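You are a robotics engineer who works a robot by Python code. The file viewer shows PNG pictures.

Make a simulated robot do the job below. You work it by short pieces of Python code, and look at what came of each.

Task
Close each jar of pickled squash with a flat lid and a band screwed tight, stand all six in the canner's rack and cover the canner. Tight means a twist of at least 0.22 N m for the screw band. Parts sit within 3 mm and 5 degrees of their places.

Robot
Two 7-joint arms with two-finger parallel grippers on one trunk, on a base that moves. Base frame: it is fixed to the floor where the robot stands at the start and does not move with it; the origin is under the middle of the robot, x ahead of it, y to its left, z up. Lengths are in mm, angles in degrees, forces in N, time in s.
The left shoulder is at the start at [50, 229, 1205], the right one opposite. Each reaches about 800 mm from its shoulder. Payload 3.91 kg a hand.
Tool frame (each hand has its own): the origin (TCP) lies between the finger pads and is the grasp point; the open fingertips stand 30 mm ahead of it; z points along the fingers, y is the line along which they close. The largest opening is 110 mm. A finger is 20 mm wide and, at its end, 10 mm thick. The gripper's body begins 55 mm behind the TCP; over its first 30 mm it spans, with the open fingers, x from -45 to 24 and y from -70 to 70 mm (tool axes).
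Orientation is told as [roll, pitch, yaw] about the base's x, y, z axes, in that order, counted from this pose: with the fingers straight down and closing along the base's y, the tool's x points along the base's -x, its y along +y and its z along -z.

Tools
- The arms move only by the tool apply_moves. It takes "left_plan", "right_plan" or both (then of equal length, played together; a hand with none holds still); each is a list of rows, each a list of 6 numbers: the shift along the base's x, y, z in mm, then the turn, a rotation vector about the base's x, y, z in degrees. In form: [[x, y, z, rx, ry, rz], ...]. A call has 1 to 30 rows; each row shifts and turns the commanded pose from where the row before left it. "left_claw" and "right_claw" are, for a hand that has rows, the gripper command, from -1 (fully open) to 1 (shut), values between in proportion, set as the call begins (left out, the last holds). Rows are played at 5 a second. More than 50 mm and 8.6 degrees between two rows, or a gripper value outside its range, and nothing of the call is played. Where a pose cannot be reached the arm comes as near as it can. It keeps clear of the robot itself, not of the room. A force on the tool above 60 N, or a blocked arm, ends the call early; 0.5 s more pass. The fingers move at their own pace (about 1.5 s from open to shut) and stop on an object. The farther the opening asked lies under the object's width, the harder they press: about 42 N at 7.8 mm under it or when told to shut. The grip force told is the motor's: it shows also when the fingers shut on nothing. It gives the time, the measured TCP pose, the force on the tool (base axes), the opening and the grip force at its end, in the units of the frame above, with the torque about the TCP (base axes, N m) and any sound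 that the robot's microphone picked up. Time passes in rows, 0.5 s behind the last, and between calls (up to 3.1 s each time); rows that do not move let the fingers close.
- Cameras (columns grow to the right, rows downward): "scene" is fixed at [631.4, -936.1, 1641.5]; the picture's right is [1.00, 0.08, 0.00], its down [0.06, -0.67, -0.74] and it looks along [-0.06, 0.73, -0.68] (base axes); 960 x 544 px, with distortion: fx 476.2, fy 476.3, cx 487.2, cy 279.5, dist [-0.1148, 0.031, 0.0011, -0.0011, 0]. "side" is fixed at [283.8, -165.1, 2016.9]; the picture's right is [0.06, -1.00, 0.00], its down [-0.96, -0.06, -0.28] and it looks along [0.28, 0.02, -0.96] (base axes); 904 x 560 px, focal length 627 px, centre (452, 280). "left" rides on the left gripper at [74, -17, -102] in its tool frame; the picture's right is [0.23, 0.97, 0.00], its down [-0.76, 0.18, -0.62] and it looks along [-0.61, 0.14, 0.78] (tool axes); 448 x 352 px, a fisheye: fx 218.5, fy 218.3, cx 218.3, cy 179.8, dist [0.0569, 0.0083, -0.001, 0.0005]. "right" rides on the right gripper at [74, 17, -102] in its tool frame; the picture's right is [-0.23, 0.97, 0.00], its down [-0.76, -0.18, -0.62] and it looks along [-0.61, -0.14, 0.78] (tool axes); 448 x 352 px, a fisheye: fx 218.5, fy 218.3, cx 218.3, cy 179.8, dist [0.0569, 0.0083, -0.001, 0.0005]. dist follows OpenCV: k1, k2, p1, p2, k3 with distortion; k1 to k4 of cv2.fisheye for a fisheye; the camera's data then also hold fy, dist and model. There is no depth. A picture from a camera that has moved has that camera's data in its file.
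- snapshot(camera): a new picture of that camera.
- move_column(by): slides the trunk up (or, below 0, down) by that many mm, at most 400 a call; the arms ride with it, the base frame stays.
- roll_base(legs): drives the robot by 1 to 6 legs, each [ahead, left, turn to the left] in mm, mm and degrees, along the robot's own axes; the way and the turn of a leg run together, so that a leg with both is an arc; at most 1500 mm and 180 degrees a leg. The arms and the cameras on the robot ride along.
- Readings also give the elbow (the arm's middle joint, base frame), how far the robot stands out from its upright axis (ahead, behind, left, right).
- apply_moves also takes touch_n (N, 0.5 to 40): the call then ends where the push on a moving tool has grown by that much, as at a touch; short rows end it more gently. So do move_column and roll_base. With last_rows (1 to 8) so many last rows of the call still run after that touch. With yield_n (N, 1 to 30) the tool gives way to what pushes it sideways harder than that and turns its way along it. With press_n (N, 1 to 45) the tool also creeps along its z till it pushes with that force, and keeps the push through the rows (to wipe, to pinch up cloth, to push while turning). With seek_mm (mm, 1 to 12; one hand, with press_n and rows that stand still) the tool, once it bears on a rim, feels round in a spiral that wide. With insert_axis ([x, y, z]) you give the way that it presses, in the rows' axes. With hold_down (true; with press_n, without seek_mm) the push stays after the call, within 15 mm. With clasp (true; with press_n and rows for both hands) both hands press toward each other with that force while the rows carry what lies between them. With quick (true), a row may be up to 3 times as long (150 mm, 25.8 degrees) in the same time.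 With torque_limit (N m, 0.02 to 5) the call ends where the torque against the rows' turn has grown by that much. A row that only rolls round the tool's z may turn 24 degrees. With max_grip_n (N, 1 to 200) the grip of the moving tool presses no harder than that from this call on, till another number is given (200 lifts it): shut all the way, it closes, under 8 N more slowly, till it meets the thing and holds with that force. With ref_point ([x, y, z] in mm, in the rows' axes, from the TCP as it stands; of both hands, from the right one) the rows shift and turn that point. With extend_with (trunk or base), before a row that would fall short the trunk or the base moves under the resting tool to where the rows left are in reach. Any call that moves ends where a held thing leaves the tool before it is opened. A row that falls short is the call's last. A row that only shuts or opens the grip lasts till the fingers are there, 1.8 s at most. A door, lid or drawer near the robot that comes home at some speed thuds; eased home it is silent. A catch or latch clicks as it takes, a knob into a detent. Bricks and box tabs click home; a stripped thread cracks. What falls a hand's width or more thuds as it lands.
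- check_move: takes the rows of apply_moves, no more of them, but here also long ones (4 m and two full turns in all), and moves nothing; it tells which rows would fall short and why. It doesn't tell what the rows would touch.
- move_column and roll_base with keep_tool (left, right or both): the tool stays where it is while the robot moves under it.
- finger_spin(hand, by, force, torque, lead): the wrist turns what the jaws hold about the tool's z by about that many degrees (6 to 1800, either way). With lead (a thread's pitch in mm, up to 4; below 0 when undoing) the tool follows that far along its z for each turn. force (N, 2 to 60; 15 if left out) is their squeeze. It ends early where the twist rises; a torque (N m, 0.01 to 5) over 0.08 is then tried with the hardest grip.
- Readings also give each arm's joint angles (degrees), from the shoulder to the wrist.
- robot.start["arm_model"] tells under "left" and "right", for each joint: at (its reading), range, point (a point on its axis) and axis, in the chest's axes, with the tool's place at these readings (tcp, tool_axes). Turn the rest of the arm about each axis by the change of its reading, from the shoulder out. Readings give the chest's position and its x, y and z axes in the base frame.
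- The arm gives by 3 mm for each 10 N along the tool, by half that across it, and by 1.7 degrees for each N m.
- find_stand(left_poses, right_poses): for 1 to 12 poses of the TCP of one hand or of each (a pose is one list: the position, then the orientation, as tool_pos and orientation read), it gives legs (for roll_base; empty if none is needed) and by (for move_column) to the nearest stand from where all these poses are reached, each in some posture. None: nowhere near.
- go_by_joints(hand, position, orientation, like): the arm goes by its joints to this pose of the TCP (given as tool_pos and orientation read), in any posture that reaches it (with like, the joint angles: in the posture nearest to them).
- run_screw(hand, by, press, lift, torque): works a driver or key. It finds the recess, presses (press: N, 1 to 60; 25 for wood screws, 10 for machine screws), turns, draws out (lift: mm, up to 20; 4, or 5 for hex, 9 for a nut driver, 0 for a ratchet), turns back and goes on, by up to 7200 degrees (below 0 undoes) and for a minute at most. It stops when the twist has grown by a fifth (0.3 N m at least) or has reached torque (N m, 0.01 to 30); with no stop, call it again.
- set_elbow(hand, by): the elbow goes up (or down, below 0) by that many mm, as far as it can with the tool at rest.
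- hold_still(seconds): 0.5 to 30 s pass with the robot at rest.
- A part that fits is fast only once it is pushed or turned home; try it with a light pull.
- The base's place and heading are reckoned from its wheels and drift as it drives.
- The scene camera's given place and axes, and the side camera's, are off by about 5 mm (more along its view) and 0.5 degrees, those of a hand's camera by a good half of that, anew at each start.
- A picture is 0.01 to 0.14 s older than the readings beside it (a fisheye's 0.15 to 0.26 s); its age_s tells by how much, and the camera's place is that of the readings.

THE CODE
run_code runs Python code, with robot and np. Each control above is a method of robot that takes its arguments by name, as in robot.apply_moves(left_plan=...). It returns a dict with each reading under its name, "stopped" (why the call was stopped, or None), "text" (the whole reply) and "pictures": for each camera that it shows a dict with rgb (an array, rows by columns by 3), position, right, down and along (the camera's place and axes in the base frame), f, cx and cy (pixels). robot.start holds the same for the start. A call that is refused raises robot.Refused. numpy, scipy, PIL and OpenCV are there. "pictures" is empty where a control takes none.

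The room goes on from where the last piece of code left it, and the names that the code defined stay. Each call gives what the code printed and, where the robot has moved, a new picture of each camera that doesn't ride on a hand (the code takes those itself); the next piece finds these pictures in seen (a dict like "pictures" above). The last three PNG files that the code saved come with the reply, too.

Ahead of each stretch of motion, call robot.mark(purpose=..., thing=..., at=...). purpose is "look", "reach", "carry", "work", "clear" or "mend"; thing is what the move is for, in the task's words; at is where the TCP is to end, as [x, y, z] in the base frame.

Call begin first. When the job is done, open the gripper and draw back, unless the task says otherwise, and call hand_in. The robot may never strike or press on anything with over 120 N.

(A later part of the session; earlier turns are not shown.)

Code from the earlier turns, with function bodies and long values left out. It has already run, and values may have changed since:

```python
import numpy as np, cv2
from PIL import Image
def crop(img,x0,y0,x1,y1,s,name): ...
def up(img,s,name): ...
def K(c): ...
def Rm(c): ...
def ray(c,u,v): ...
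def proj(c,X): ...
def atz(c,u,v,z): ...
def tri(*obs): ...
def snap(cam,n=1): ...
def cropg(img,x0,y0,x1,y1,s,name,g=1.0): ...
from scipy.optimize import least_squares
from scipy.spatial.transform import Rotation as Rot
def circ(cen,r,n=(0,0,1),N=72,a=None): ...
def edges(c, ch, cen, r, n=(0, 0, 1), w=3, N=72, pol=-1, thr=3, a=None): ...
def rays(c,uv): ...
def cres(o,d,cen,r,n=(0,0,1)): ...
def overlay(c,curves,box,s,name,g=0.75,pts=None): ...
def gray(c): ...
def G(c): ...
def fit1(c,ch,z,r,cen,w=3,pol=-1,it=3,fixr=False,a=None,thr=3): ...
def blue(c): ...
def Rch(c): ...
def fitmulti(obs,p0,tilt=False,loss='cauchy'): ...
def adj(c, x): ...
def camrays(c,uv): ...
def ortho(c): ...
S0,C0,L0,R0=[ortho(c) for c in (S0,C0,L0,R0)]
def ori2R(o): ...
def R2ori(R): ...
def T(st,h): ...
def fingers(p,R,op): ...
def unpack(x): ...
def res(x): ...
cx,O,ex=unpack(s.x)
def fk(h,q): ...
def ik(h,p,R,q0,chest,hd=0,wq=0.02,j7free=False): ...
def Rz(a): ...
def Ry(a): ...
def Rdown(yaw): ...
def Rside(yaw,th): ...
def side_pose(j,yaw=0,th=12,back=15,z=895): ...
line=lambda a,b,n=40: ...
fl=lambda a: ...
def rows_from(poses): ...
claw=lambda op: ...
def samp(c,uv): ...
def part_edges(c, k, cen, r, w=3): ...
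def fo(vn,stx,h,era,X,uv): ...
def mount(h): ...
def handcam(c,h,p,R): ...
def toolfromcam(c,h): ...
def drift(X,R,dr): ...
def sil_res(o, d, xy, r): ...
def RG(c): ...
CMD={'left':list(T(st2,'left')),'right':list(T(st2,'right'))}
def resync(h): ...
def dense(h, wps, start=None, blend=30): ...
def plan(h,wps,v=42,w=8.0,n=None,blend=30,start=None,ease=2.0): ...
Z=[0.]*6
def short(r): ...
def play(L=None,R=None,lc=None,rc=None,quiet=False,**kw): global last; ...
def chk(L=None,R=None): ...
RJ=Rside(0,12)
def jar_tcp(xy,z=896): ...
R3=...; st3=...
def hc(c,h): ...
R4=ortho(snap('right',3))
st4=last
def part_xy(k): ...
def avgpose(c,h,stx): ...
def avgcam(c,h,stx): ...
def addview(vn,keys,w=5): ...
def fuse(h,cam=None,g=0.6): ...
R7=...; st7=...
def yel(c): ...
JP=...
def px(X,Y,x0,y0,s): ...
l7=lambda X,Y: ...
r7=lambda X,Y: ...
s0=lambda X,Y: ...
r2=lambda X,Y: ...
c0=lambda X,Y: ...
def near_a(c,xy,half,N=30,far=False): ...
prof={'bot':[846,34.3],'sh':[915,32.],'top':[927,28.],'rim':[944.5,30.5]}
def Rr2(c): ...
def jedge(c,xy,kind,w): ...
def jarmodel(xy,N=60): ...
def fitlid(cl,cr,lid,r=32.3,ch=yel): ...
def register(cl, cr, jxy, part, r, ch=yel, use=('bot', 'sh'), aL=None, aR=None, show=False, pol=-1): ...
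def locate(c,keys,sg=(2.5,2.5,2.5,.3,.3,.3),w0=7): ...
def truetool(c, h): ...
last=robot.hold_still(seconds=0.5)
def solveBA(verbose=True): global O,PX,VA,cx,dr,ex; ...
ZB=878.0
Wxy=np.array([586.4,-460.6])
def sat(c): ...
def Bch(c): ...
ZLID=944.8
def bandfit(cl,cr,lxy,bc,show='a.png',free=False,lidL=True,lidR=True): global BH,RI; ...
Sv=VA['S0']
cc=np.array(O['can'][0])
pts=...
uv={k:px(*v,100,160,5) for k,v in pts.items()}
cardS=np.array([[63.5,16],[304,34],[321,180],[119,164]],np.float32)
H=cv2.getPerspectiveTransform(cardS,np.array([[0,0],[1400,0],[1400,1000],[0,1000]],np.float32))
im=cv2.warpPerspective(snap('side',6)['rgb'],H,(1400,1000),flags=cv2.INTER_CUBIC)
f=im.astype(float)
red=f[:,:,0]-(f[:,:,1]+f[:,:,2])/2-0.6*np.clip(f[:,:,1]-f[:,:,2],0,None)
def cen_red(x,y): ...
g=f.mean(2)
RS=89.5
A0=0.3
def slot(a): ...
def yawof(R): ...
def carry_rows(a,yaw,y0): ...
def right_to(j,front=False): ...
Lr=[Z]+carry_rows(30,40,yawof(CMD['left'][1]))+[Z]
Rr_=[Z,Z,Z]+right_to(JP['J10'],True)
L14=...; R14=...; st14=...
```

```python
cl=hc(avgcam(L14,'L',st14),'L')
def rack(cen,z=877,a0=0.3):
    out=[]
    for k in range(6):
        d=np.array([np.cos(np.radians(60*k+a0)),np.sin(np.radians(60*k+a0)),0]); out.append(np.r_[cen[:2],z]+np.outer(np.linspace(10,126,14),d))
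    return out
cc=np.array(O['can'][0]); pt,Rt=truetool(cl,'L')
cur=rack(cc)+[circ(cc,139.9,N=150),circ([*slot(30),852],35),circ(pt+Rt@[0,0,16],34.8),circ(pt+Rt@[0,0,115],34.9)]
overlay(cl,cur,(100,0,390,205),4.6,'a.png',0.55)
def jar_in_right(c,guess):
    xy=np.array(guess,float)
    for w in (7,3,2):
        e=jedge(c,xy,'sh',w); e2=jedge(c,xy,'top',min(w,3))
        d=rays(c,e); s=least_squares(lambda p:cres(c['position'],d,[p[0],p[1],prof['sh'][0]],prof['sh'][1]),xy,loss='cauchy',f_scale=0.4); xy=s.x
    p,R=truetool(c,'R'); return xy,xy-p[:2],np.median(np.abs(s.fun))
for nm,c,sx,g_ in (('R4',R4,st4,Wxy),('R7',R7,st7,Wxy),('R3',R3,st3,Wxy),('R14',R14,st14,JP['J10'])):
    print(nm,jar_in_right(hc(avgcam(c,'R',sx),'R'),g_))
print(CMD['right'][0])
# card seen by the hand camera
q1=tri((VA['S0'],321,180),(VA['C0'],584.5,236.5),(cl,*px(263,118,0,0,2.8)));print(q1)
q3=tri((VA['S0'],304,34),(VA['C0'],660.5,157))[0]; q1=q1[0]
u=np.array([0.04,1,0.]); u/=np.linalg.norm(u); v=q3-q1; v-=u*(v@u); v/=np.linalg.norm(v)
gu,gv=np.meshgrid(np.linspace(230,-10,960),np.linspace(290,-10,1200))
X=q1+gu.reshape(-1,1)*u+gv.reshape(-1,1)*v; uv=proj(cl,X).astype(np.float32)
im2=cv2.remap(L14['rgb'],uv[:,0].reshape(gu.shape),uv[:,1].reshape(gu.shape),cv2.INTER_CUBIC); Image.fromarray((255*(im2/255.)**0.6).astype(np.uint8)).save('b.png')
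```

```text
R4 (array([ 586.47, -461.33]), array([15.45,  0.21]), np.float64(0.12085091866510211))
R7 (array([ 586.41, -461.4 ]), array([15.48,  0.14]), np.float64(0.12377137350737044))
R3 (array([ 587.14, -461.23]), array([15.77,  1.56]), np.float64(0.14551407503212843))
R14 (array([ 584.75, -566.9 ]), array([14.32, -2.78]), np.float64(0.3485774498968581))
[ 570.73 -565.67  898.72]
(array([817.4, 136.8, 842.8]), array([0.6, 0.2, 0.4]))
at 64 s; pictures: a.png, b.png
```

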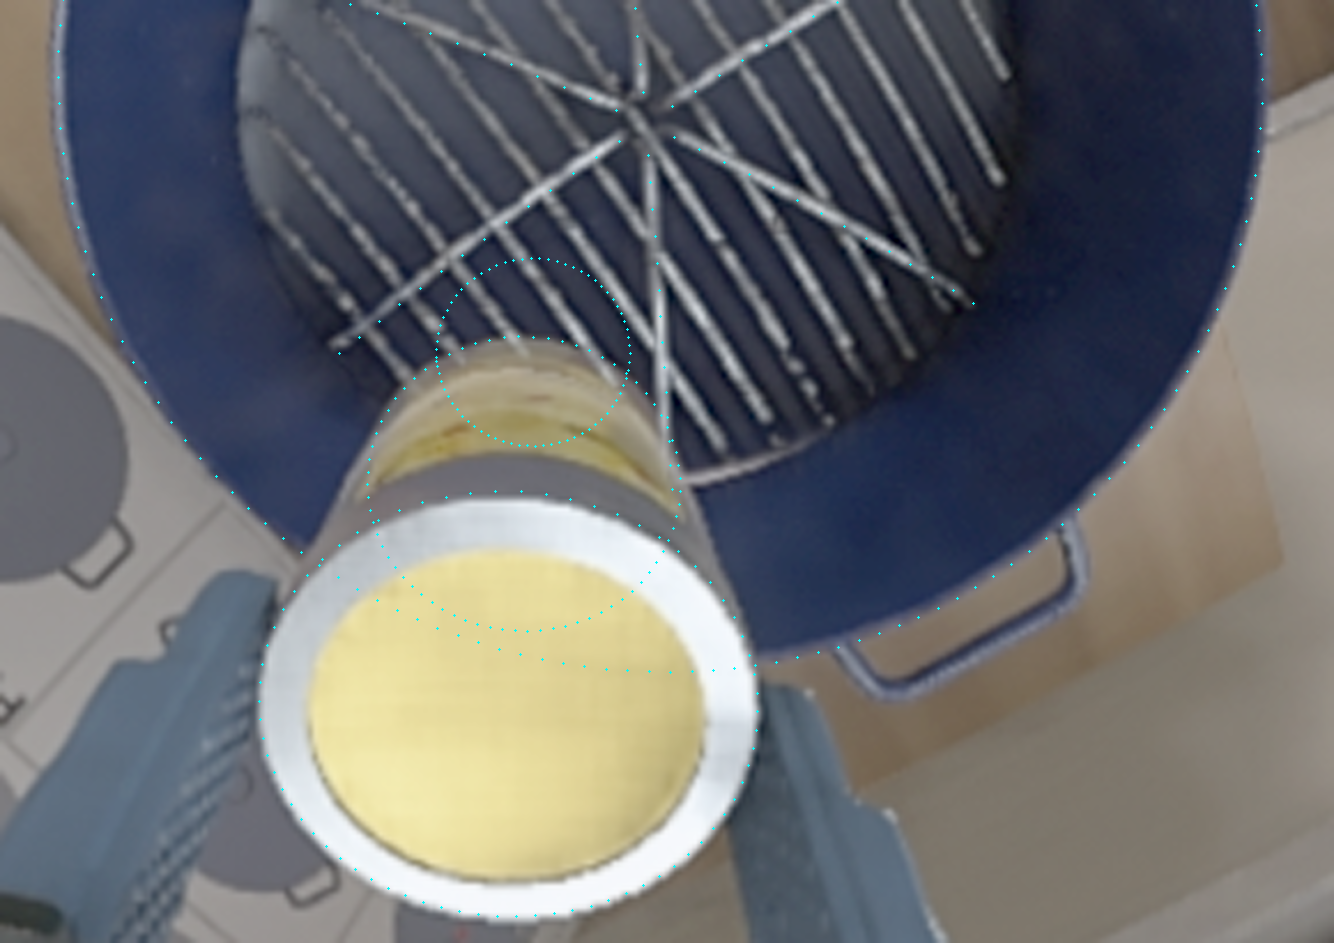

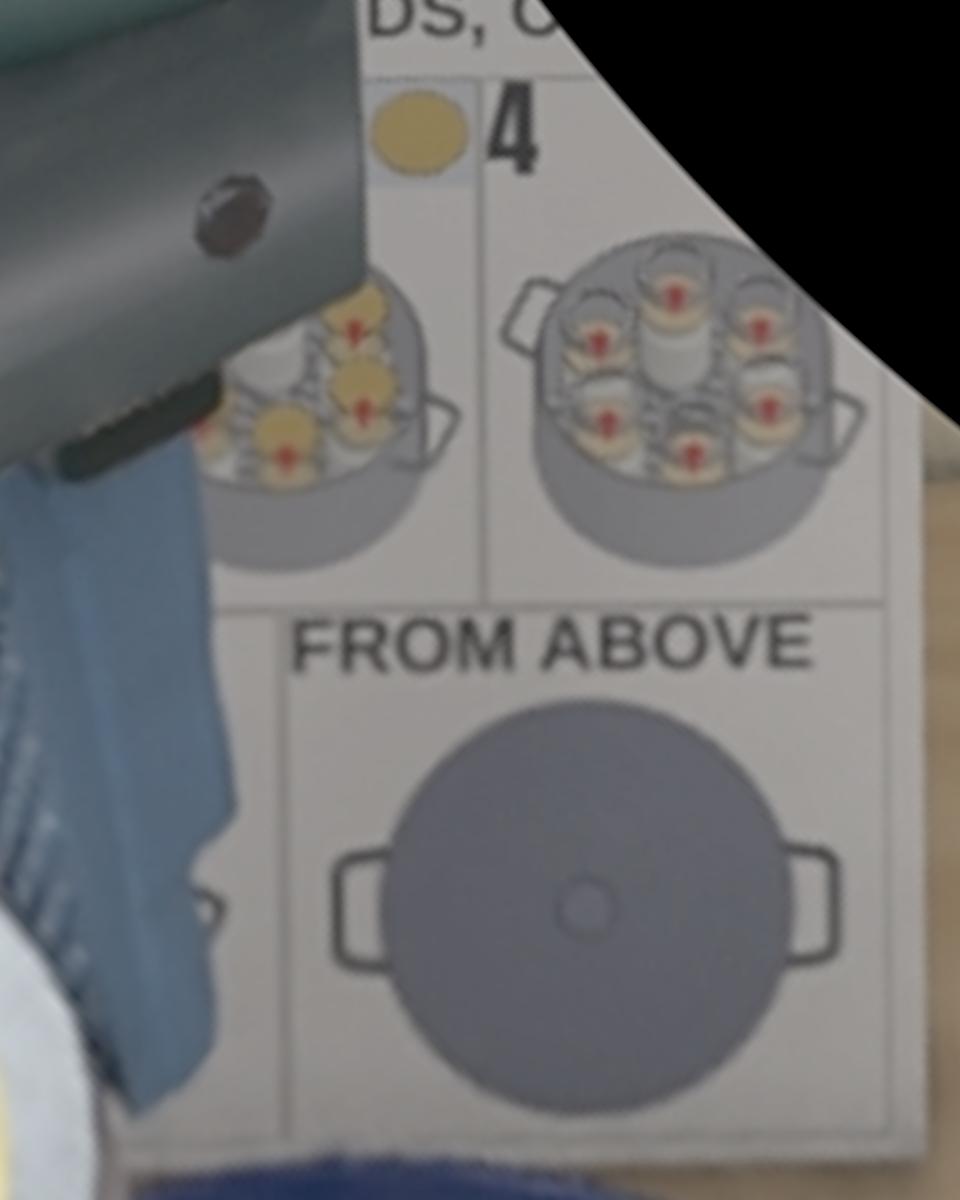

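```python
RS=88.5
CMD['left'][0]=pt.copy(); CMD['left'][1]=Rt.copy()
Lr=plan('left',[(np.r_[slot(30),1085],Rdown(40),20),(np.r_[slot(30),982],Rdown(38))],v=30)
Rr_=[[-0.5,-1.4,0,0,0,0]]*2
play(Lr,Rr_)
play([[0,0,-3,0,0,0]]*9,touch_n=2.5)
L15=ortho(snap('left',3)); st15=last; cl=hc(avgcam(L15,'L',st15),'L')
overlay(cl,rack(cc)+[circ(cc,139.9,N=150),circ([*slot(30),last['left_tool_pos'][2]-16],34.8)],(30,0,448,230),3.2,'a.png',0.55)
```

```text
t65.7 stopped=None
 l [694.2, 322.4, 981.8] [0.0, -0.3, 38.1] F[0.5, -0.5, -4.2] T[0.0, -0.01, 0.03] op70.2 g27.0 q[86, 87, -92, 57, -86, 84, -155]
 r [568.4, -566.8, 899.0] [-0.2, 78.0, 179.3] F[-0.3, 0.2, 0.6] T[0.02, 0.0, 0.01] op92.3 g0.1 q[10, 47, -47, 113, -39, -31, -97] chestz 1203.9
t67.3 stopped=stopped in row 6 (left hand): the force on the tool changed by as much as was asked; the commanded pose now lies on the row's line, as far along as the tool got
 l [692.1, 322.8, 972.3] [-0.1, -0.3, 38.1] F[-0.8, -0.4, -3.5] T[-0.05, 0.03, 0.0] op70.2 g27.1 q[84, 87, -93, 56, -85, 82, -155]
 r [568.3, -566.7, 898.9] [-0.4, 78.0, 179.1] F[0.0, -0.3, 0.7] T[0.0, -0.01, -0.01] op92.3 g0.1 q[10, 47, -47, 113, -39, -31, -97] chestz 1203.9
  ! stopped in row 6 (left hand): the force on the tool changed by as much as was asked; the commanded pose now lies on the row's line, as far along as the tool got
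at 67 s; pictures: scene, side, a.png
```

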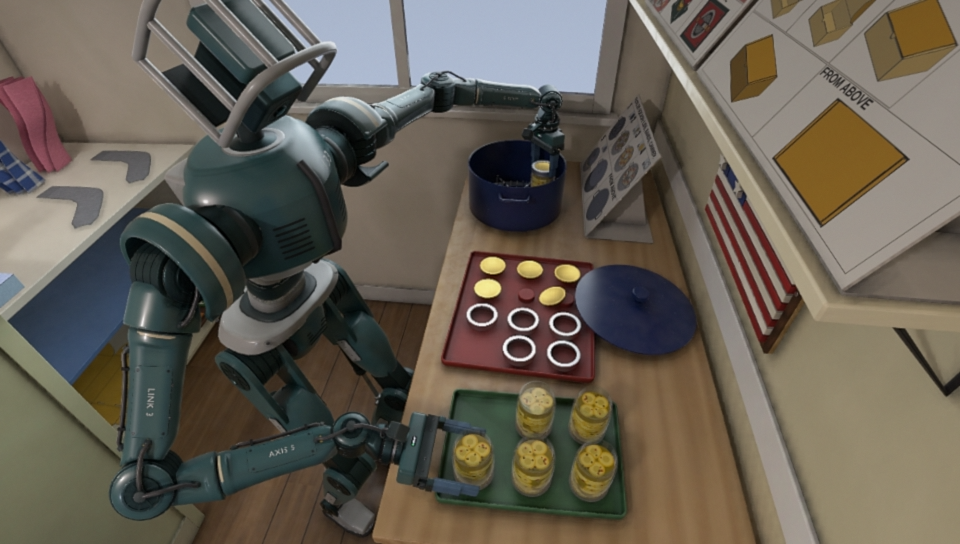

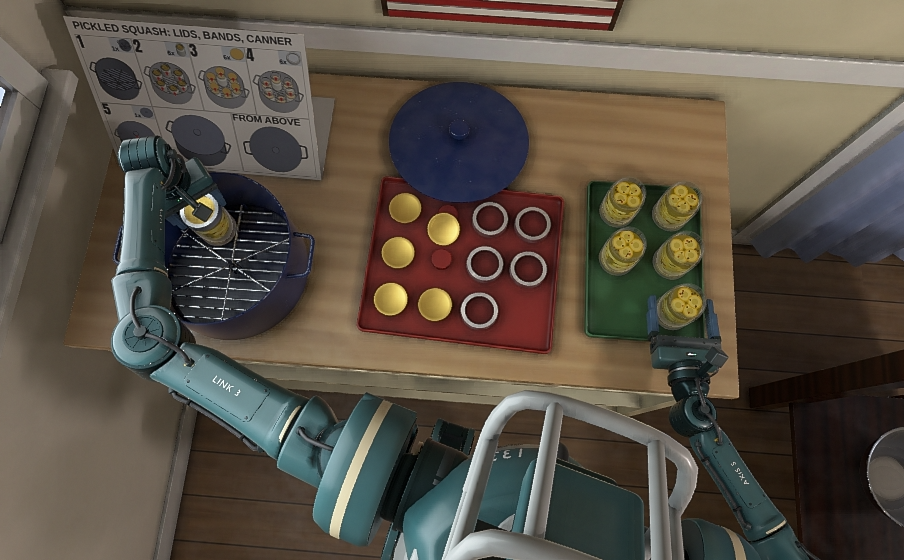

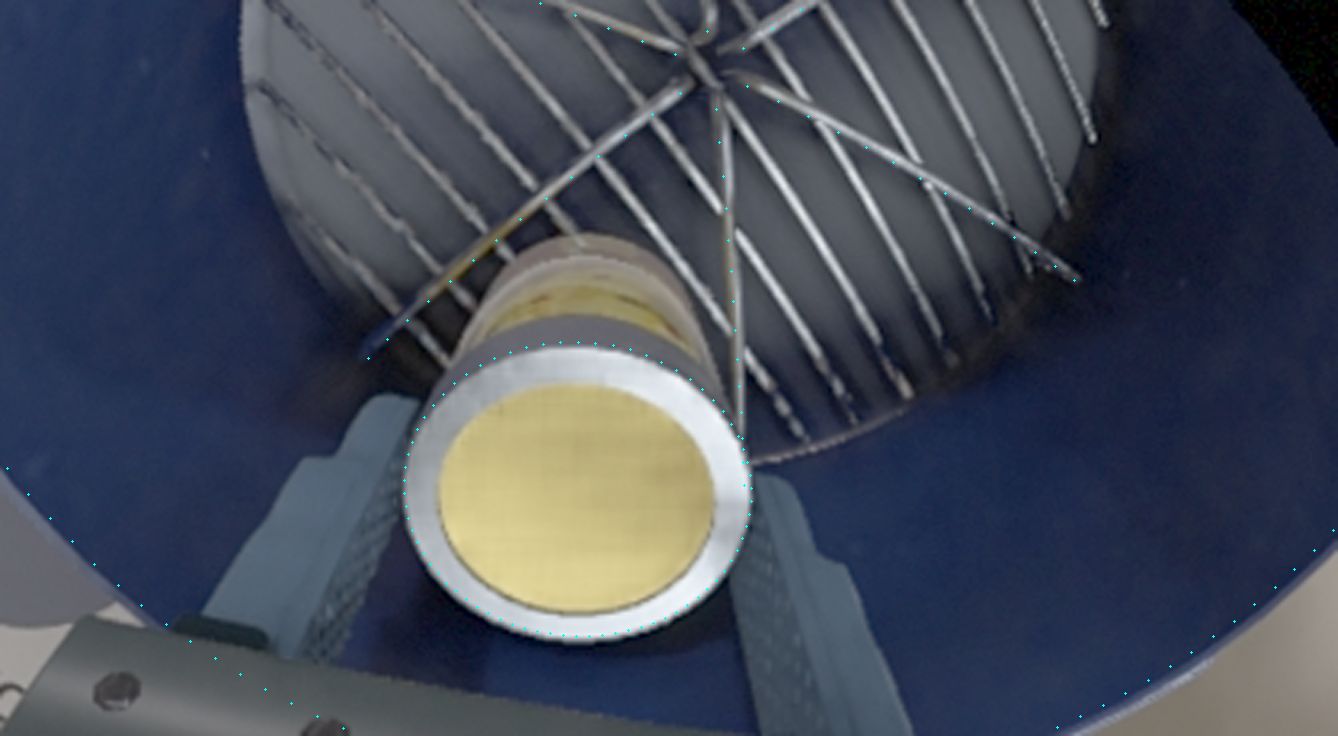

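```python
play([[0,0,-1.2,0,0,0],[0,0,-1.2,0,0,0],Z,Z],[Z]*4,rc=1.0)
print([l for l in last['text'].split('\n') if 'mean' in l])
L15=ortho(snap('left',3)); st15=last; cl=hc(avgcam(L15,'L',st15),'L'); print(avgpose(L15,'L',st15)[0])
overlay(cl,rack(cc)+[circ(cc,139.9,N=150),circ([*slot(30),last['left_tool_pos'][2]-16],34.8)],(30,0,448,230),3.2,'a.png',0.55)
R15=ortho(snap('right',3)); print(jar_in_right(hc(avgcam(R15,'R',st15),'R'),JP['J10']))
```

```text
t68.5 stopped=None
 l [692.4, 322.4, 971.9] [0.0, -0.3, 38.1] F[-0.7, -0.9, 0.3] T[0.02, 0.06, 0.0] op70.2 g26.8 q[84, 87, -93, 56, -85, 82, -155]
 r [568.4, -566.8, 899.0] [-0.2, 78.0, 179.4] F[-0.5, 0.6, -0.5] T[0.0, 0.0, 0.01] op69.2 g41.9 q[10, 47, -47, 113, -39, -31, -97] chestz 1204.0
['left_mean force: [0.15, -0.7, -0.11]', 'right_mean force: [-0.27, 0.45, -0.02]']
[692.51 322.1  971.81]
(array([ 584.46, -566.25]), array([16.29,  0.53]), np.float64(0.07815348800416899))
at 69 s; pictures: scene, side, a.png
```

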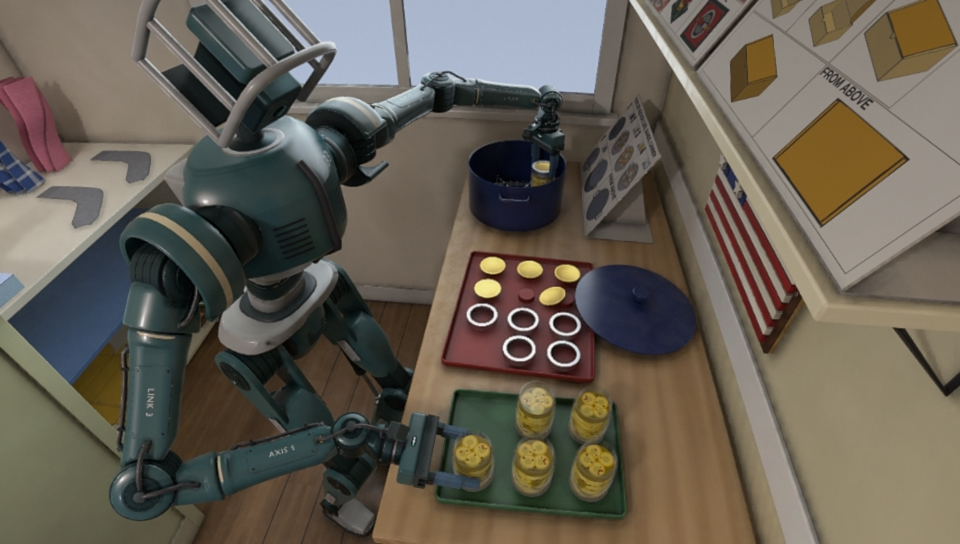

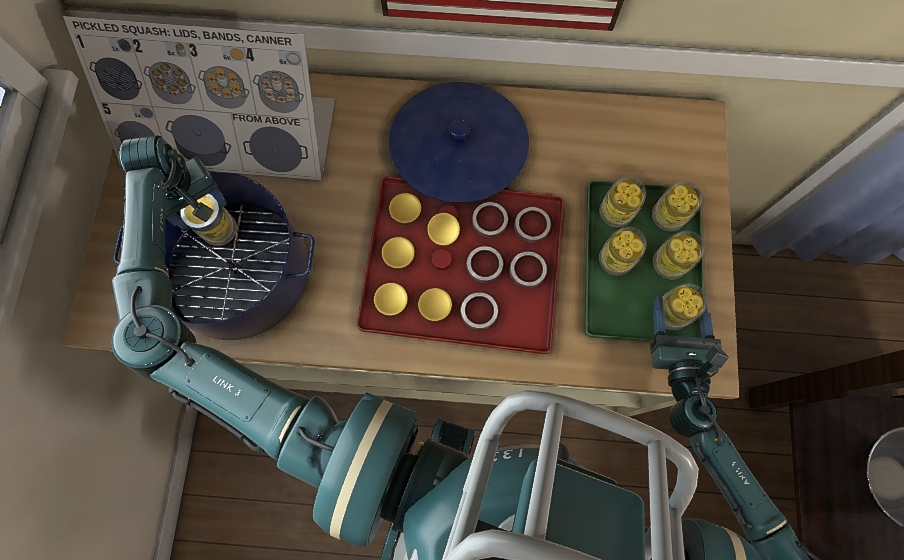

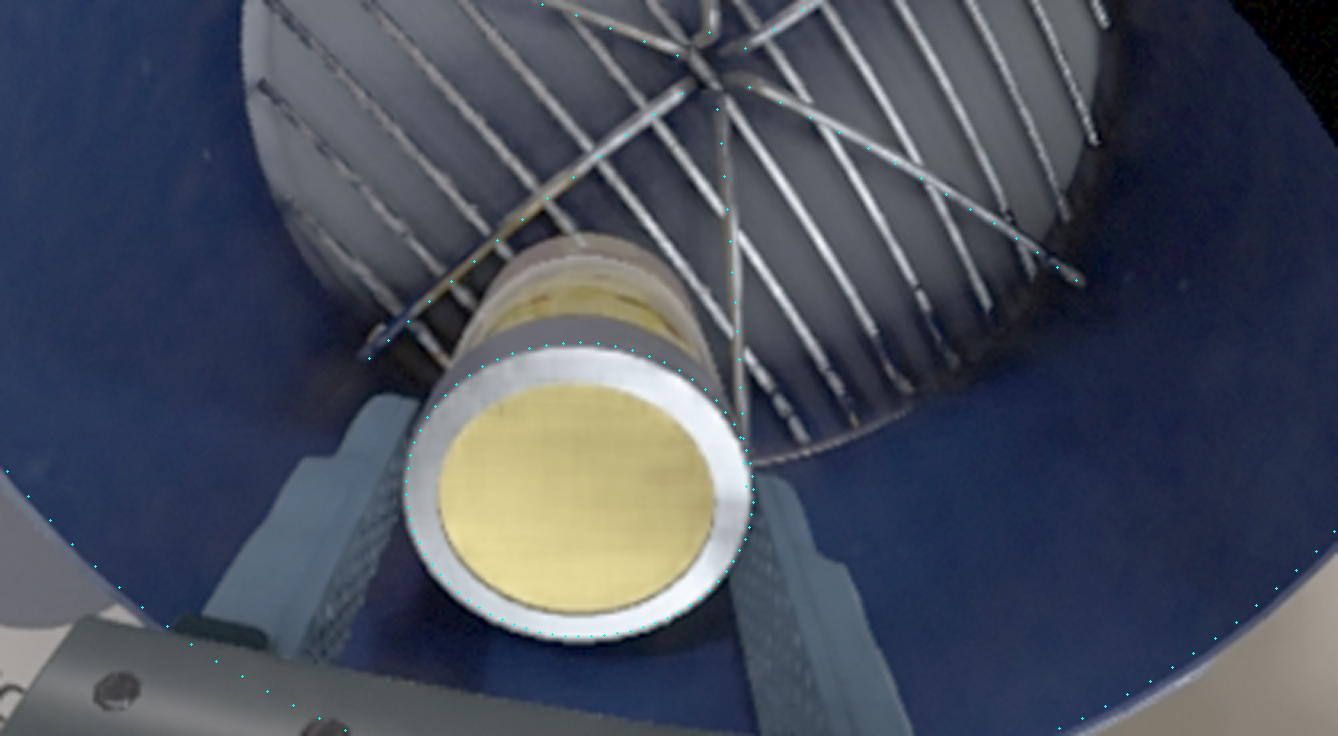

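```python
S16=dict(VA['S0']); S16['rgb']=snap('side',4)['rgb']; C16=dict(VA['C0']); C16['rgb']=snap('scene',4)['rgb']
views=[S16,C16,VA['L5'],VA['R7']]
def fit_tilted(views,cen,n_,r=32.3,ws=(4,2.5,2)):
    cen=np.array(cen,float); n_=np.array(n_,float)
    for w in ws:
        D=[]; Es=[]
        for c in views:
            e=edges(c,G(c),cen,r,n_,w=w,thr=6); 
            c0=proj(c,cen)[0]; u=e[:,:2]-c0; u/=np.linalg.norm(u,axis=1)[:,None]
            o=samp(c,e[:,:2]+2.2*u); e=e[(o[:,0]>1.3*o[:,1])&(o[:,0]>1.25*o[:,2])]; Es.append(e)
            if len(e)>4: D.append((c['position'],rays(c,e),np.linalg.norm(cen-c['position'])/c['f']))
        s=least_squares(lambda p:np.concatenate([cres(o,d,p[:3],r,(p[3],p[4],1))/(0.3+0.3*sg) for o,d,sg in D]),np.r_[cen,n_[:2]],loss='cauchy')
        cen=s.x[:3]; n_=np.array([s.x[3],s.x[4],1])
    return cen,n_/np.linalg.norm(n_),np.median(np.abs(s.fun)),[len(e) for e in Es]
c12,n12,m,ne=fit_tilted(views,[724,-122,857],[-0.33,0,1]); print(c12,n12,np.degrees(np.arccos(n12[2])),m,ne)
cur=[circ(c12,32.3,n12,N=40)]
a=overlay(S16,cur,(418,200,468,250),10,None); b=overlay(C16,cur,(528,270,578,320),10,None); c_=overlay(VA['L5'],cur,(120,115,220,215),5,None); d=overlay(VA['R7'],cur,(5,135,55,185),10,None)
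Image.fromarray(np.vstack([np.hstack([a,b]),np.hstack([c_,d])])).save('a.png')
```

```text
[ 722.43 -120.28  856.33] [-0.36  0.06  0.93] 21.280320715131623 0.404083253450424 [72, 72, 31, 72]
at 69 s; pictures: a.png
```

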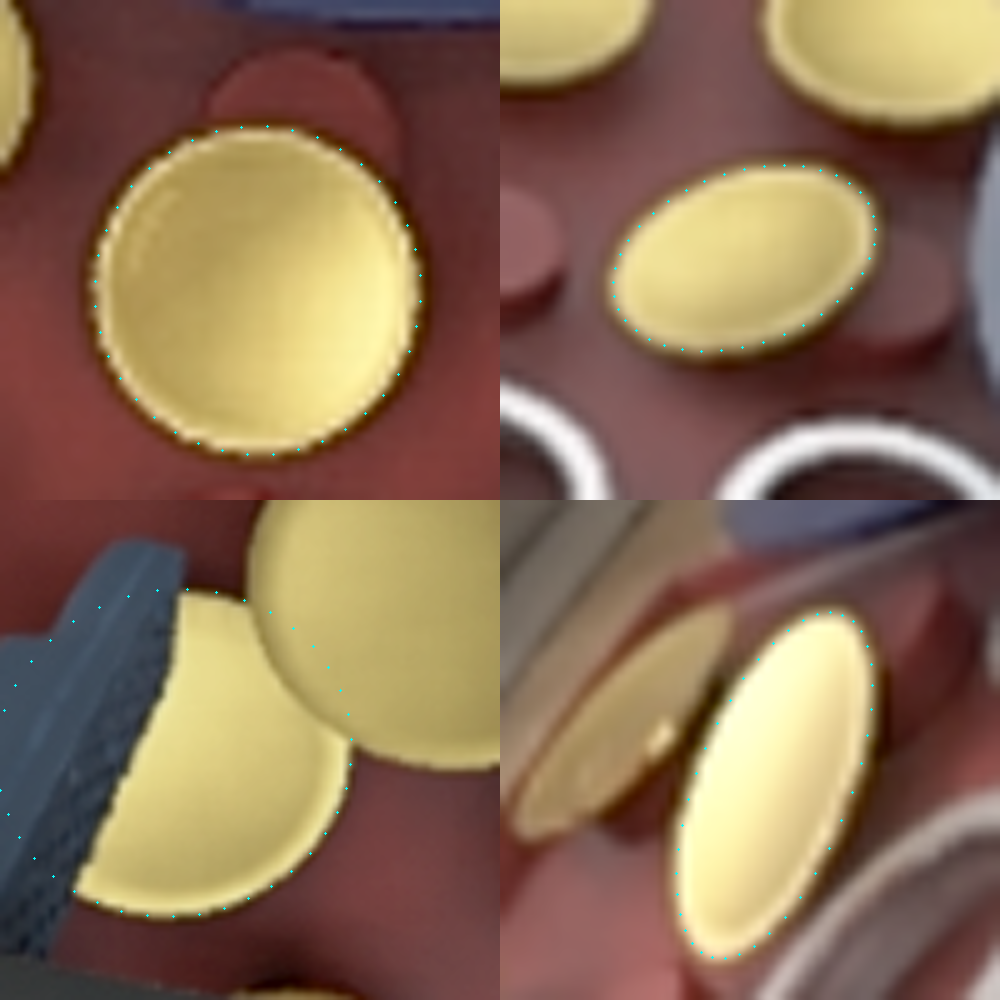

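```python
fuse('left',L15,1.0); CMD['left'][0][2]=971.6
fuse('right',R15,0.8)
def Rtilt(n,yaw):
    n=np.array(n,float); n/=np.linalg.norm(n); ax=np.cross([0,0,1],n); s=np.linalg.norm(ax)
    return (Rot.from_rotvec(ax/s*np.arcsin(s)).as_matrix() if s>1e-9 else np.eye(3))@Rdown(yaw)
R12t=Rtilt(n12,170.5); g12=c12-24.5*R12t[:,2]
Wxy=np.array([586.4,-461.3])
def right_to_W(off,v=13):
    p=CMD['right'][0].copy(); g=np.r_[Wxy-off,p[2]]
    d=(g-p)/np.linalg.norm(g-p)
    return plan('right',[(p+[0,0,7],RJ,5),(g+[0,0,7],RJ,5),(g,RJ)],v=v,ease=4)
p=CMD['left'][0].copy()
Lr=[Z]+plan('left',[(p+[0,0,88],Rdown(40),28),(np.array([690,110,1062.]),Rdown(95),60),(g12-90*R12t[:,2],Rtilt(n12,163),40),(g12-30*R12t[:,2],R12t)])+[Z,Z]
Rr_=right_to_W(np.array([16.3,0.5]))
print(len(Lr),len(Rr_),CMD['right'][0])
if chk(Lr,Rr_):
    robot.mark(purpose='reach',thing='leaning flat lid; second jar to the work place',at=fl(g12))
    play(Lr,Rr_,lc=claw(78))
    L17=ortho(snap('left',3)); R17=ortho(snap('right',3)); st17=last
    cl=hc(avgcam(L17,'L',st17),'L')
    overlay(cl,[circ(c12,32.3,n12,N=60)]+[circ(O[k][0],O[k][1],N=60) for k in ('L02','L01','B02','B01')],(0,0,448,260),3,'a.png',0.8)
    print(jar_in_right(hc(avgcam(R17,'R',st17),'R'),Wxy))
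```

```text
24 12 [ 568.49 -567.12  899.26]
t73.4 stopped=None
 l [703.1, -116.4, 904.5] [-0.1, 21.3, 170.5] F[-0.2, 0.7, 0.0] T[-0.03, 0.03, 0.01] op77.8 g0.1 q[75, 62, -95, 110, -123, 66, 65]
 r [571.4, -463.1, 898.8] [-0.2, 78.0, 179.4] F[0.6, 0.4, -2.6] T[0.0, 0.02, 0.04] op69.2 g42.2 q[12, 33, -56, 114, -42, -44, -106] chestz 1204.0
(array([ 587.07, -462.21]), array([15.56,  0.22]), np.float64(0.06349913778298344))
at 73 s; pictures: scene, side, a.png
```

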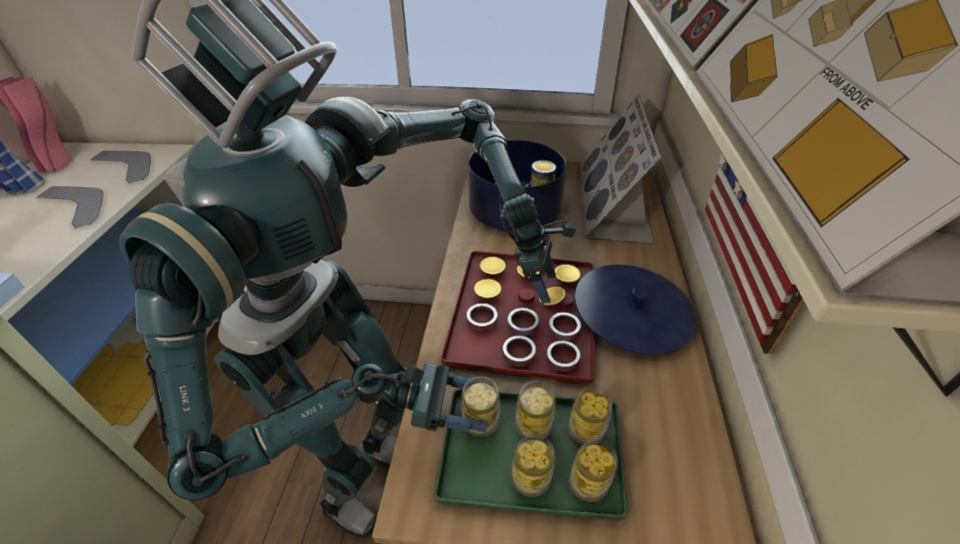

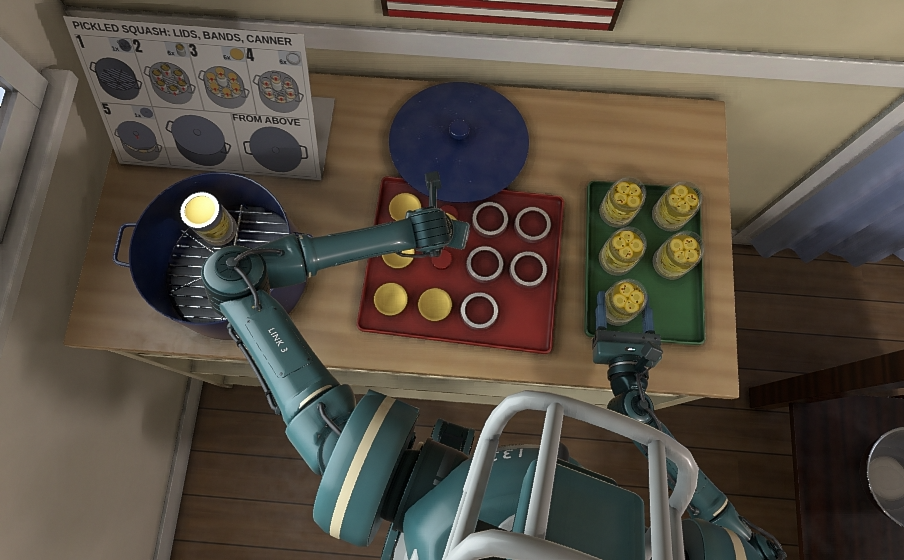

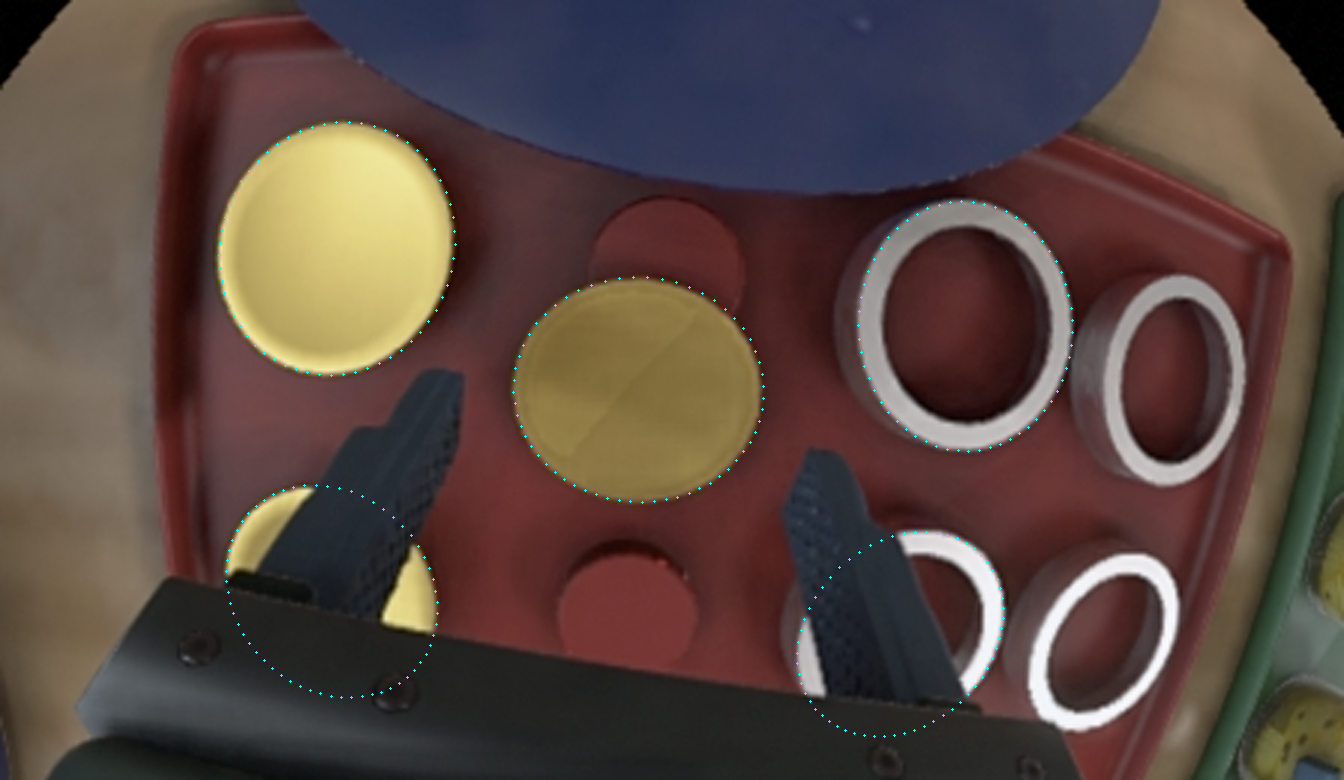

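```python
a,m,n=locate(cl,['L02','B02','B12','B11','L01'],w0=4); pt,Rt=truetool(a,'L'); print(pt-CMD['left'][0],m); CMD['left']=[pt.copy(),Rt.copy()]
play(plan('left',[(g12,R12t)],v=15),[[0,0,-0.5,0,0,0],[0,0,-0.5,0,0,0]])
play([Z],lc=1.0,max_grip_n=10)
Wj=np.array([587.0,-462.2])
p=CMD['left'][0].copy()
Lr=plan('left',[(p-40*R12t[:,2],R12t,25),(np.array([640,-300,1002.]),Rdown(178),70),(np.r_[Wj+[3,14],1000],Rdown(180),18),(np.r_[Wj,979],Rdown(180))],v=40,ease=2.5)+[Z,Z]
print(len(Lr))
def look(n=3):
    L=ortho(snap('left',n)); R=ortho(snap('right',n)); return hc(avgcam(L,'L',last),'L'),hc(avgcam(R,'R',last),'R')
if last['left_opening']>58 and chk(Lr):
    robot.mark(purpose='carry',thing='flat lid onto the jar',at=fl(np.r_[Wj,970]))
    play(Lr)
    cl,cr=look(); x=register(cl,cr,Wj,[*Wj,954],32.3,use=('bot',),show=True)
```

```text
[-0.   -0.4  -2.72] 0.16326568056497864
t75.2 stopped=None
 l [715.0, -117.1, 877.7] [-0.1, 21.2, 170.4] F[0.6, 0.1, -0.4] T[-0.02, -0.02, -0.01] op77.8 g0.0 q[72, 60, -95, 105, -125, 62, 64]
 r [571.3, -463.0, 898.8] [-0.1, 78.0, 179.4] F[0.0, -0.5, -0.9] T[0.02, -0.01, 0.0] op69.2 g41.8 q[12, 33, -56, 114, -42, -44, -106] chestz 1204.0
t76.8 stopped=None
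 l [715.1, -117.1, 878.1] [0.1, 21.4, 170.4] F[-0.3, 0.2, -0.4] T[0.0, 0.04, 0.01] op62.2 g9.1 q[72, 60, -95, 105, -125, 62, 64]
 r [571.3, -463.0, 898.8] [-0.2, 78.0, 179.4] F[0.1, 0.3, -1.8] T[-0.01, 0.03, 0.03] op69.2 g41.4 q[12, 33, -56, 114, -42, -44, -106] chestz 1204.0
15
t79.9 stopped=None
 l [588.4, -462.7, 978.1] [0.1, -0.2, 180.1] F[0.7, 0.4, -0.5] T[-0.03, -0.01, -0.01] op62.2 g9.2 q[83, 0, -88, 71, -97, 90, 89]
 r [571.1, -462.8, 898.8] [-0.2, 78.0, 179.4] F[0.5, -0.2, 2.9] T[-0.02, 0.02, -0.03] op69.2 g41.9 q[11, 33, -56, 114, -43, -43, -106] chestz 1207.5
jar [ 586.6 -462.4] part [ 586.7 -462.3  954.4] tilt [0.1 0.9] off [0.1  0.08] res 0.32 [30, 19, 100, 86]
at 80 s; pictures: scene, side, a.png
```

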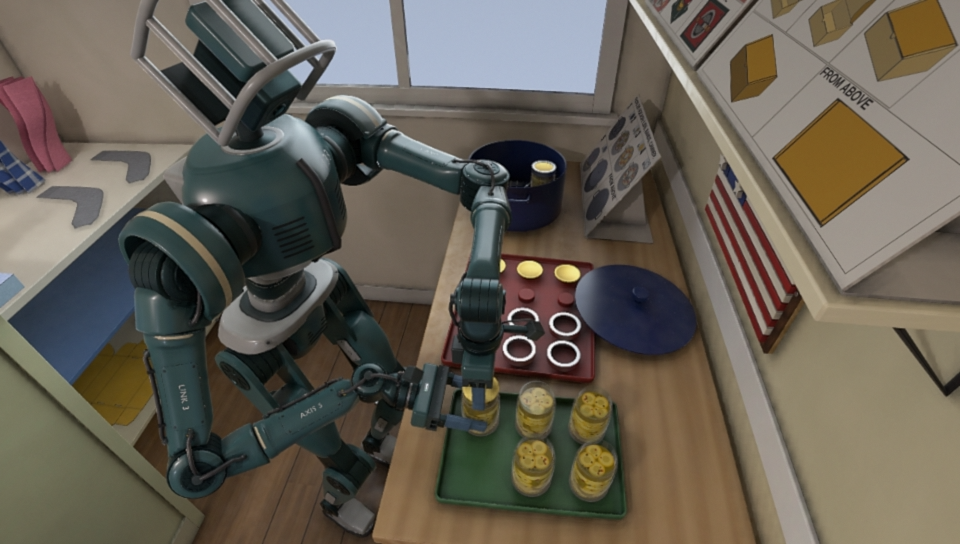

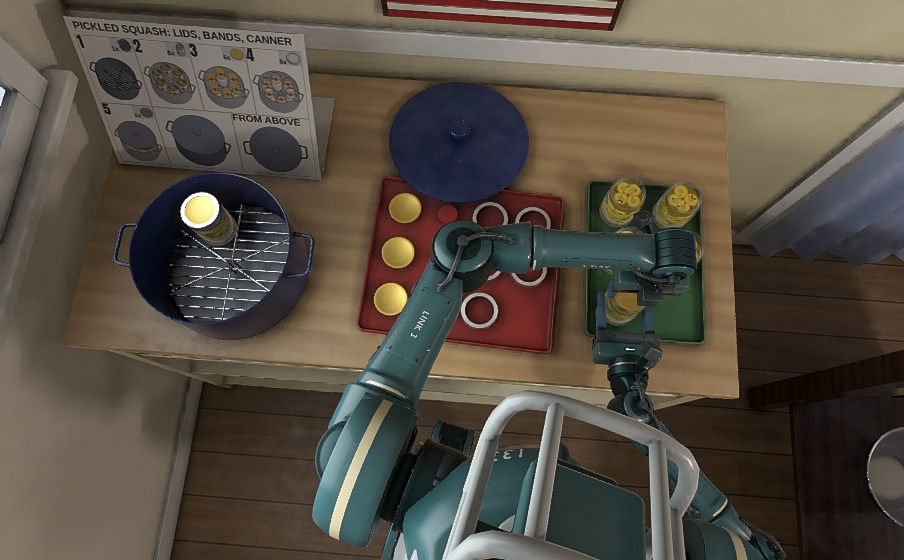

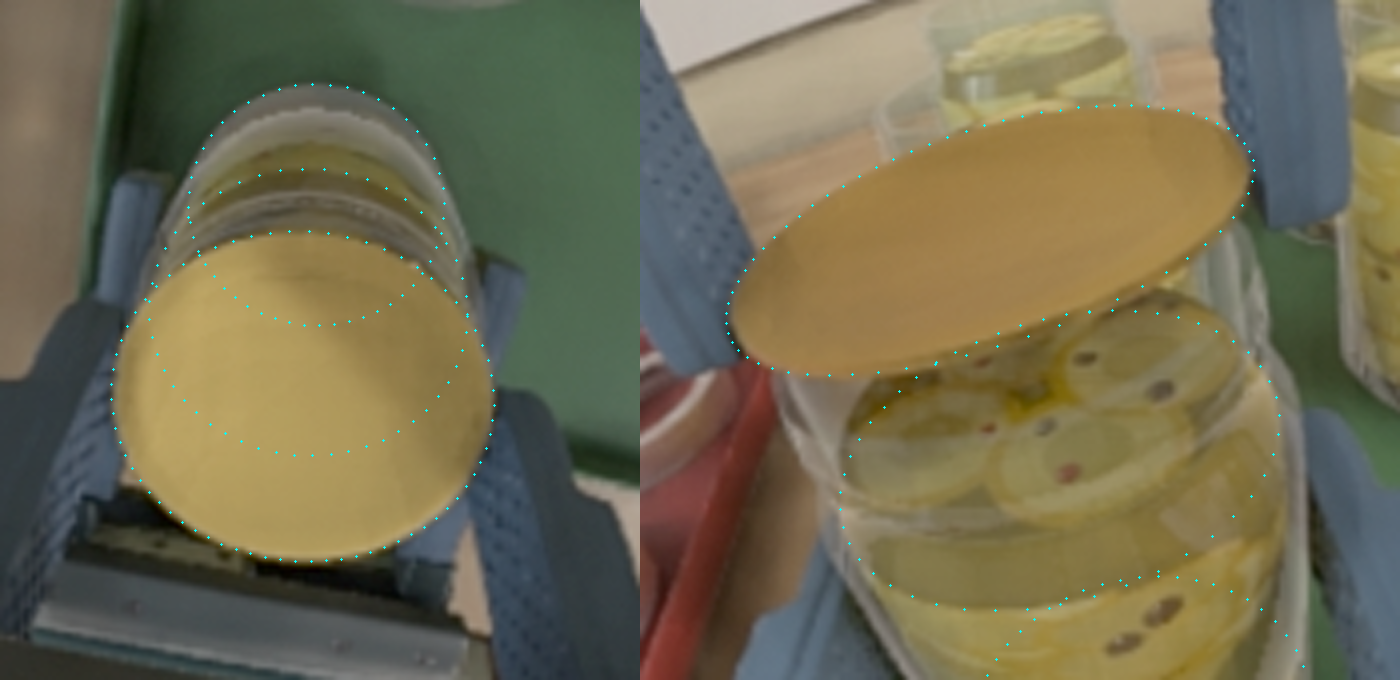

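```python
def land_lid(x):
    d=x[:2]-x[2:4]; h=x[4]-ZLID+0.3
    play([fl([d[0]*.6,d[1]*.6,-h*.3,0,0,0]),fl([d[0]*.4,d[1]*.4,-h*.3,0,0,0]),[0,0,float(-h*.25),0,0,0],[0,0,float(-h*.15),0,0,0],Z],quiet=True)
    cl,cr=look(); y=register(cl,cr,x[:2],[*x[:2],ZLID],32.3,use=('bot',),show='a.png'); print('F',last['left_contact_force'])
    pt,Rt=truetool(adj(cl,y[7:13]),'L'); CMD['left'][0][:2]=pt[:2]; CMD['left'][0][2]=0.5*(CMD['left'][0][2]+pt[2])
    return y
bands_left=['B00','B01','B02','B11','B12']; lids_left=['L00','L01','L02','L10']
def to_band(k,yaw=222):
    p=CMD['left'][0].copy(); q=part_xy(k); u=(p[:2]-q)/np.linalg.norm(p[:2]-q)
    robot.mark(purpose='clear',thing='flat lid',at=fl(p+[0,0,30]))
    Lr=[Z]+plan('left',[(p+[0,0,34],Rdown(180),14),(np.r_[q+u*60,1000],Rdown(180+(yaw-180)*.65),45),(np.r_[q,ZB+60],Rdown(yaw-2),25),(np.r_[q,ZB+30],Rdown(yaw))],ease=2.5)+[Z]
    assert chk(Lr)
    robot.mark(purpose='reach',thing='band',at=fl(np.r_[q,ZB]))
    play(Lr,lc=claw(82))
    cl,cr=look(); a,m,n=locate(cl,bands_left+lids_left,w0=5); pt,Rt=truetool(a,'L'); print('true-cmd',pt-CMD['left'][0],round(m,2),n)
    CMD['left']=[pt.copy(),Rt.copy()]
    overlay(a,[circ(O[j][0],O[j][1],N=60) for j in bands_left+lids_left],(0,0,448,260),2.2,'b.png',0.8)
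    return m
def band_to_W(k,lxy,yaw=222):
    q=part_xy(k)
    play(plan('left',[(np.r_[q,ZB],Rdown(yaw))],v=16),quiet=True)
    play([Z],lc=1.0,max_grip_n=15); assert 64<last['left_opening']<72
    bands_left.remove(k); p=CMD['left'][0].copy(); u=(q-lxy)/np.linalg.norm(q-lxy)
    f=lambda t:Rdown(yaw+(255-yaw)*t)
    Lr=plan('left',[(p+[0,0,60],f(.1),35),(np.r_[lxy+u*105,1000],f(.65),35),(np.r_[lxy,1003],f(1),14),(np.r_[lxy,985],f(1))],v=38,ease=2.5)+[Z,Z]
    assert chk(Lr)
    robot.mark(purpose='carry',thing='band onto the jar',at=fl(np.r_[lxy,969]))
    play(Lr); cl,cr=look()
    return bandfit(cl,cr,lxy,[*lxy,967],show='c.png')
y=land_lid(x)
if np.linalg.norm(y[2:4]-y[:2])<1.0 and abs(y[4]-ZLID)<1.2:
    m=to_band('B00')
    if m<0.3: xb,pt,Rt=band_to_W('B00',y[:2])
```

```text
jar [ 586.2 -462.1] part [ 586.3 -461.5  949.5] tilt [0.  0.8] off [0.11 0.58] res 0.21 [30, 19, 100, 44]
F [-0.2, 1.3, 10.9]
at 81 s; pictures: scene, side, a.png
```

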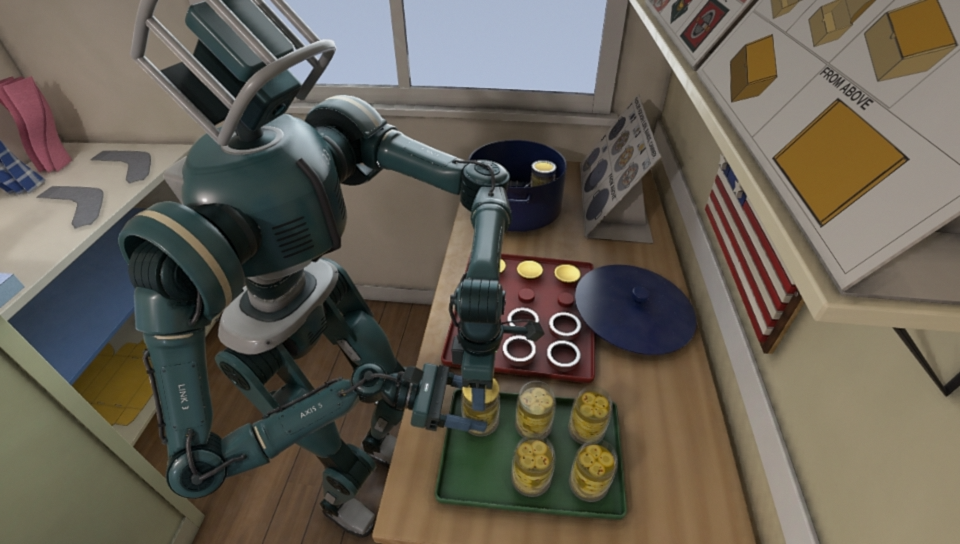

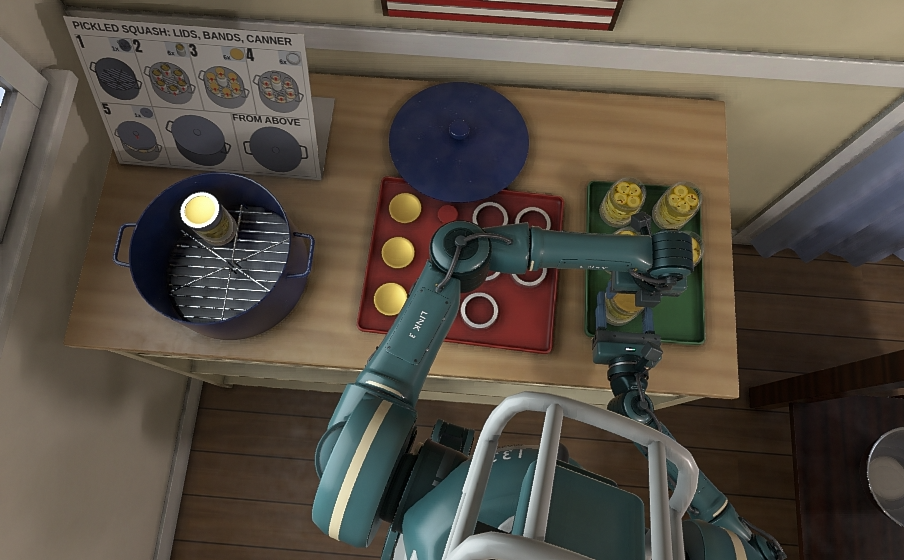

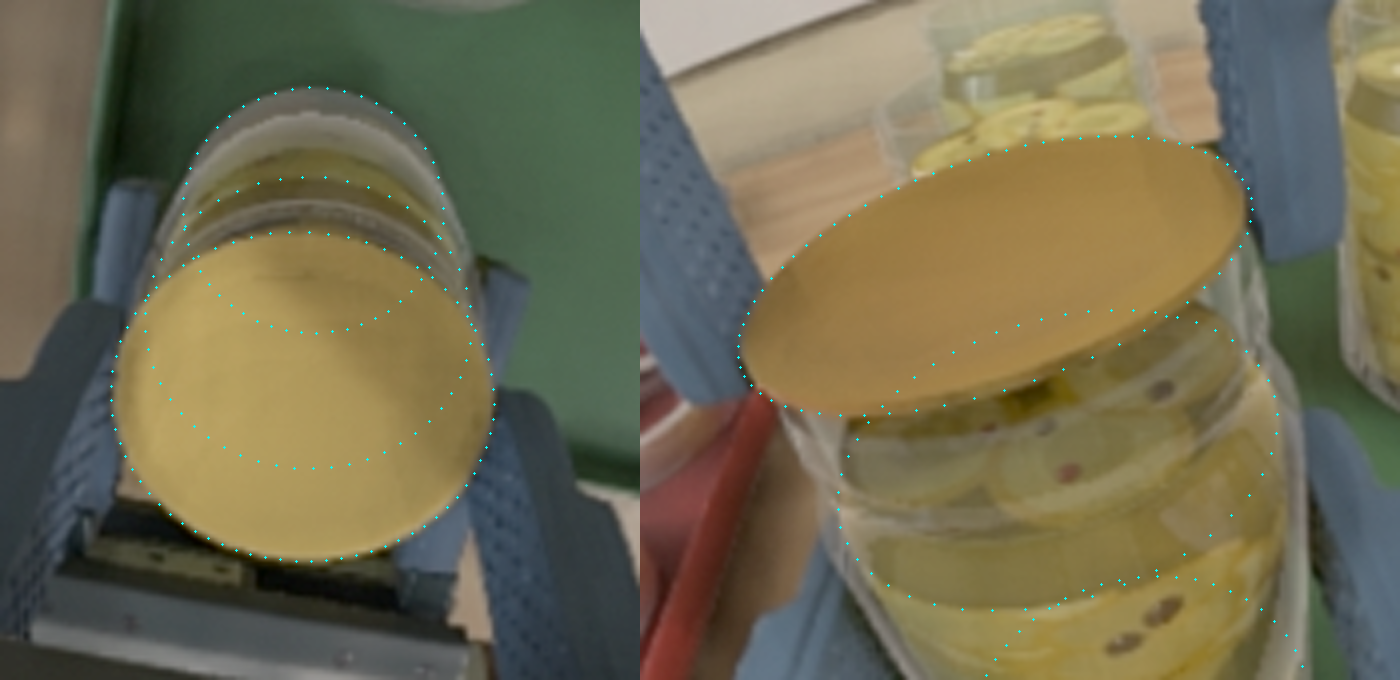

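```python
print(short(last)); print(CMD['left'][0])
cl,cr=look(); pt,Rt=truetool(adj(cl,y[7:13]),'L'); print(pt,Rt.T@(y[2:5]-pt))
cropg(cr['rgb'],115,45,300,165,7,'a.png',0.8)
```

```text
t81.0 stopped=None
 l [588.1, -460.9, 972.4] [0.6, -0.2, 180.0] F[-0.2, 1.3, 10.9] T[-0.24, -0.02, 0.0] op62.2 g9.5 q[82, 0, -88, 72, -98, 89, 89]
 r [571.1, -462.9, 898.7] [-0.6, 78.1, 178.9] F[1.1, -0.3, 3.7] T[0.07, 0.03, 0.0] op69.2 g42.4 q[11, 33, -56, 114, -42, -43, -106] chestz 1207.7
[ 587.33 -461.17  971.34]
[ 587.33 -461.17  973.57] [-1.01  0.03 24.05]
at 81 s; pictures: a.png
```

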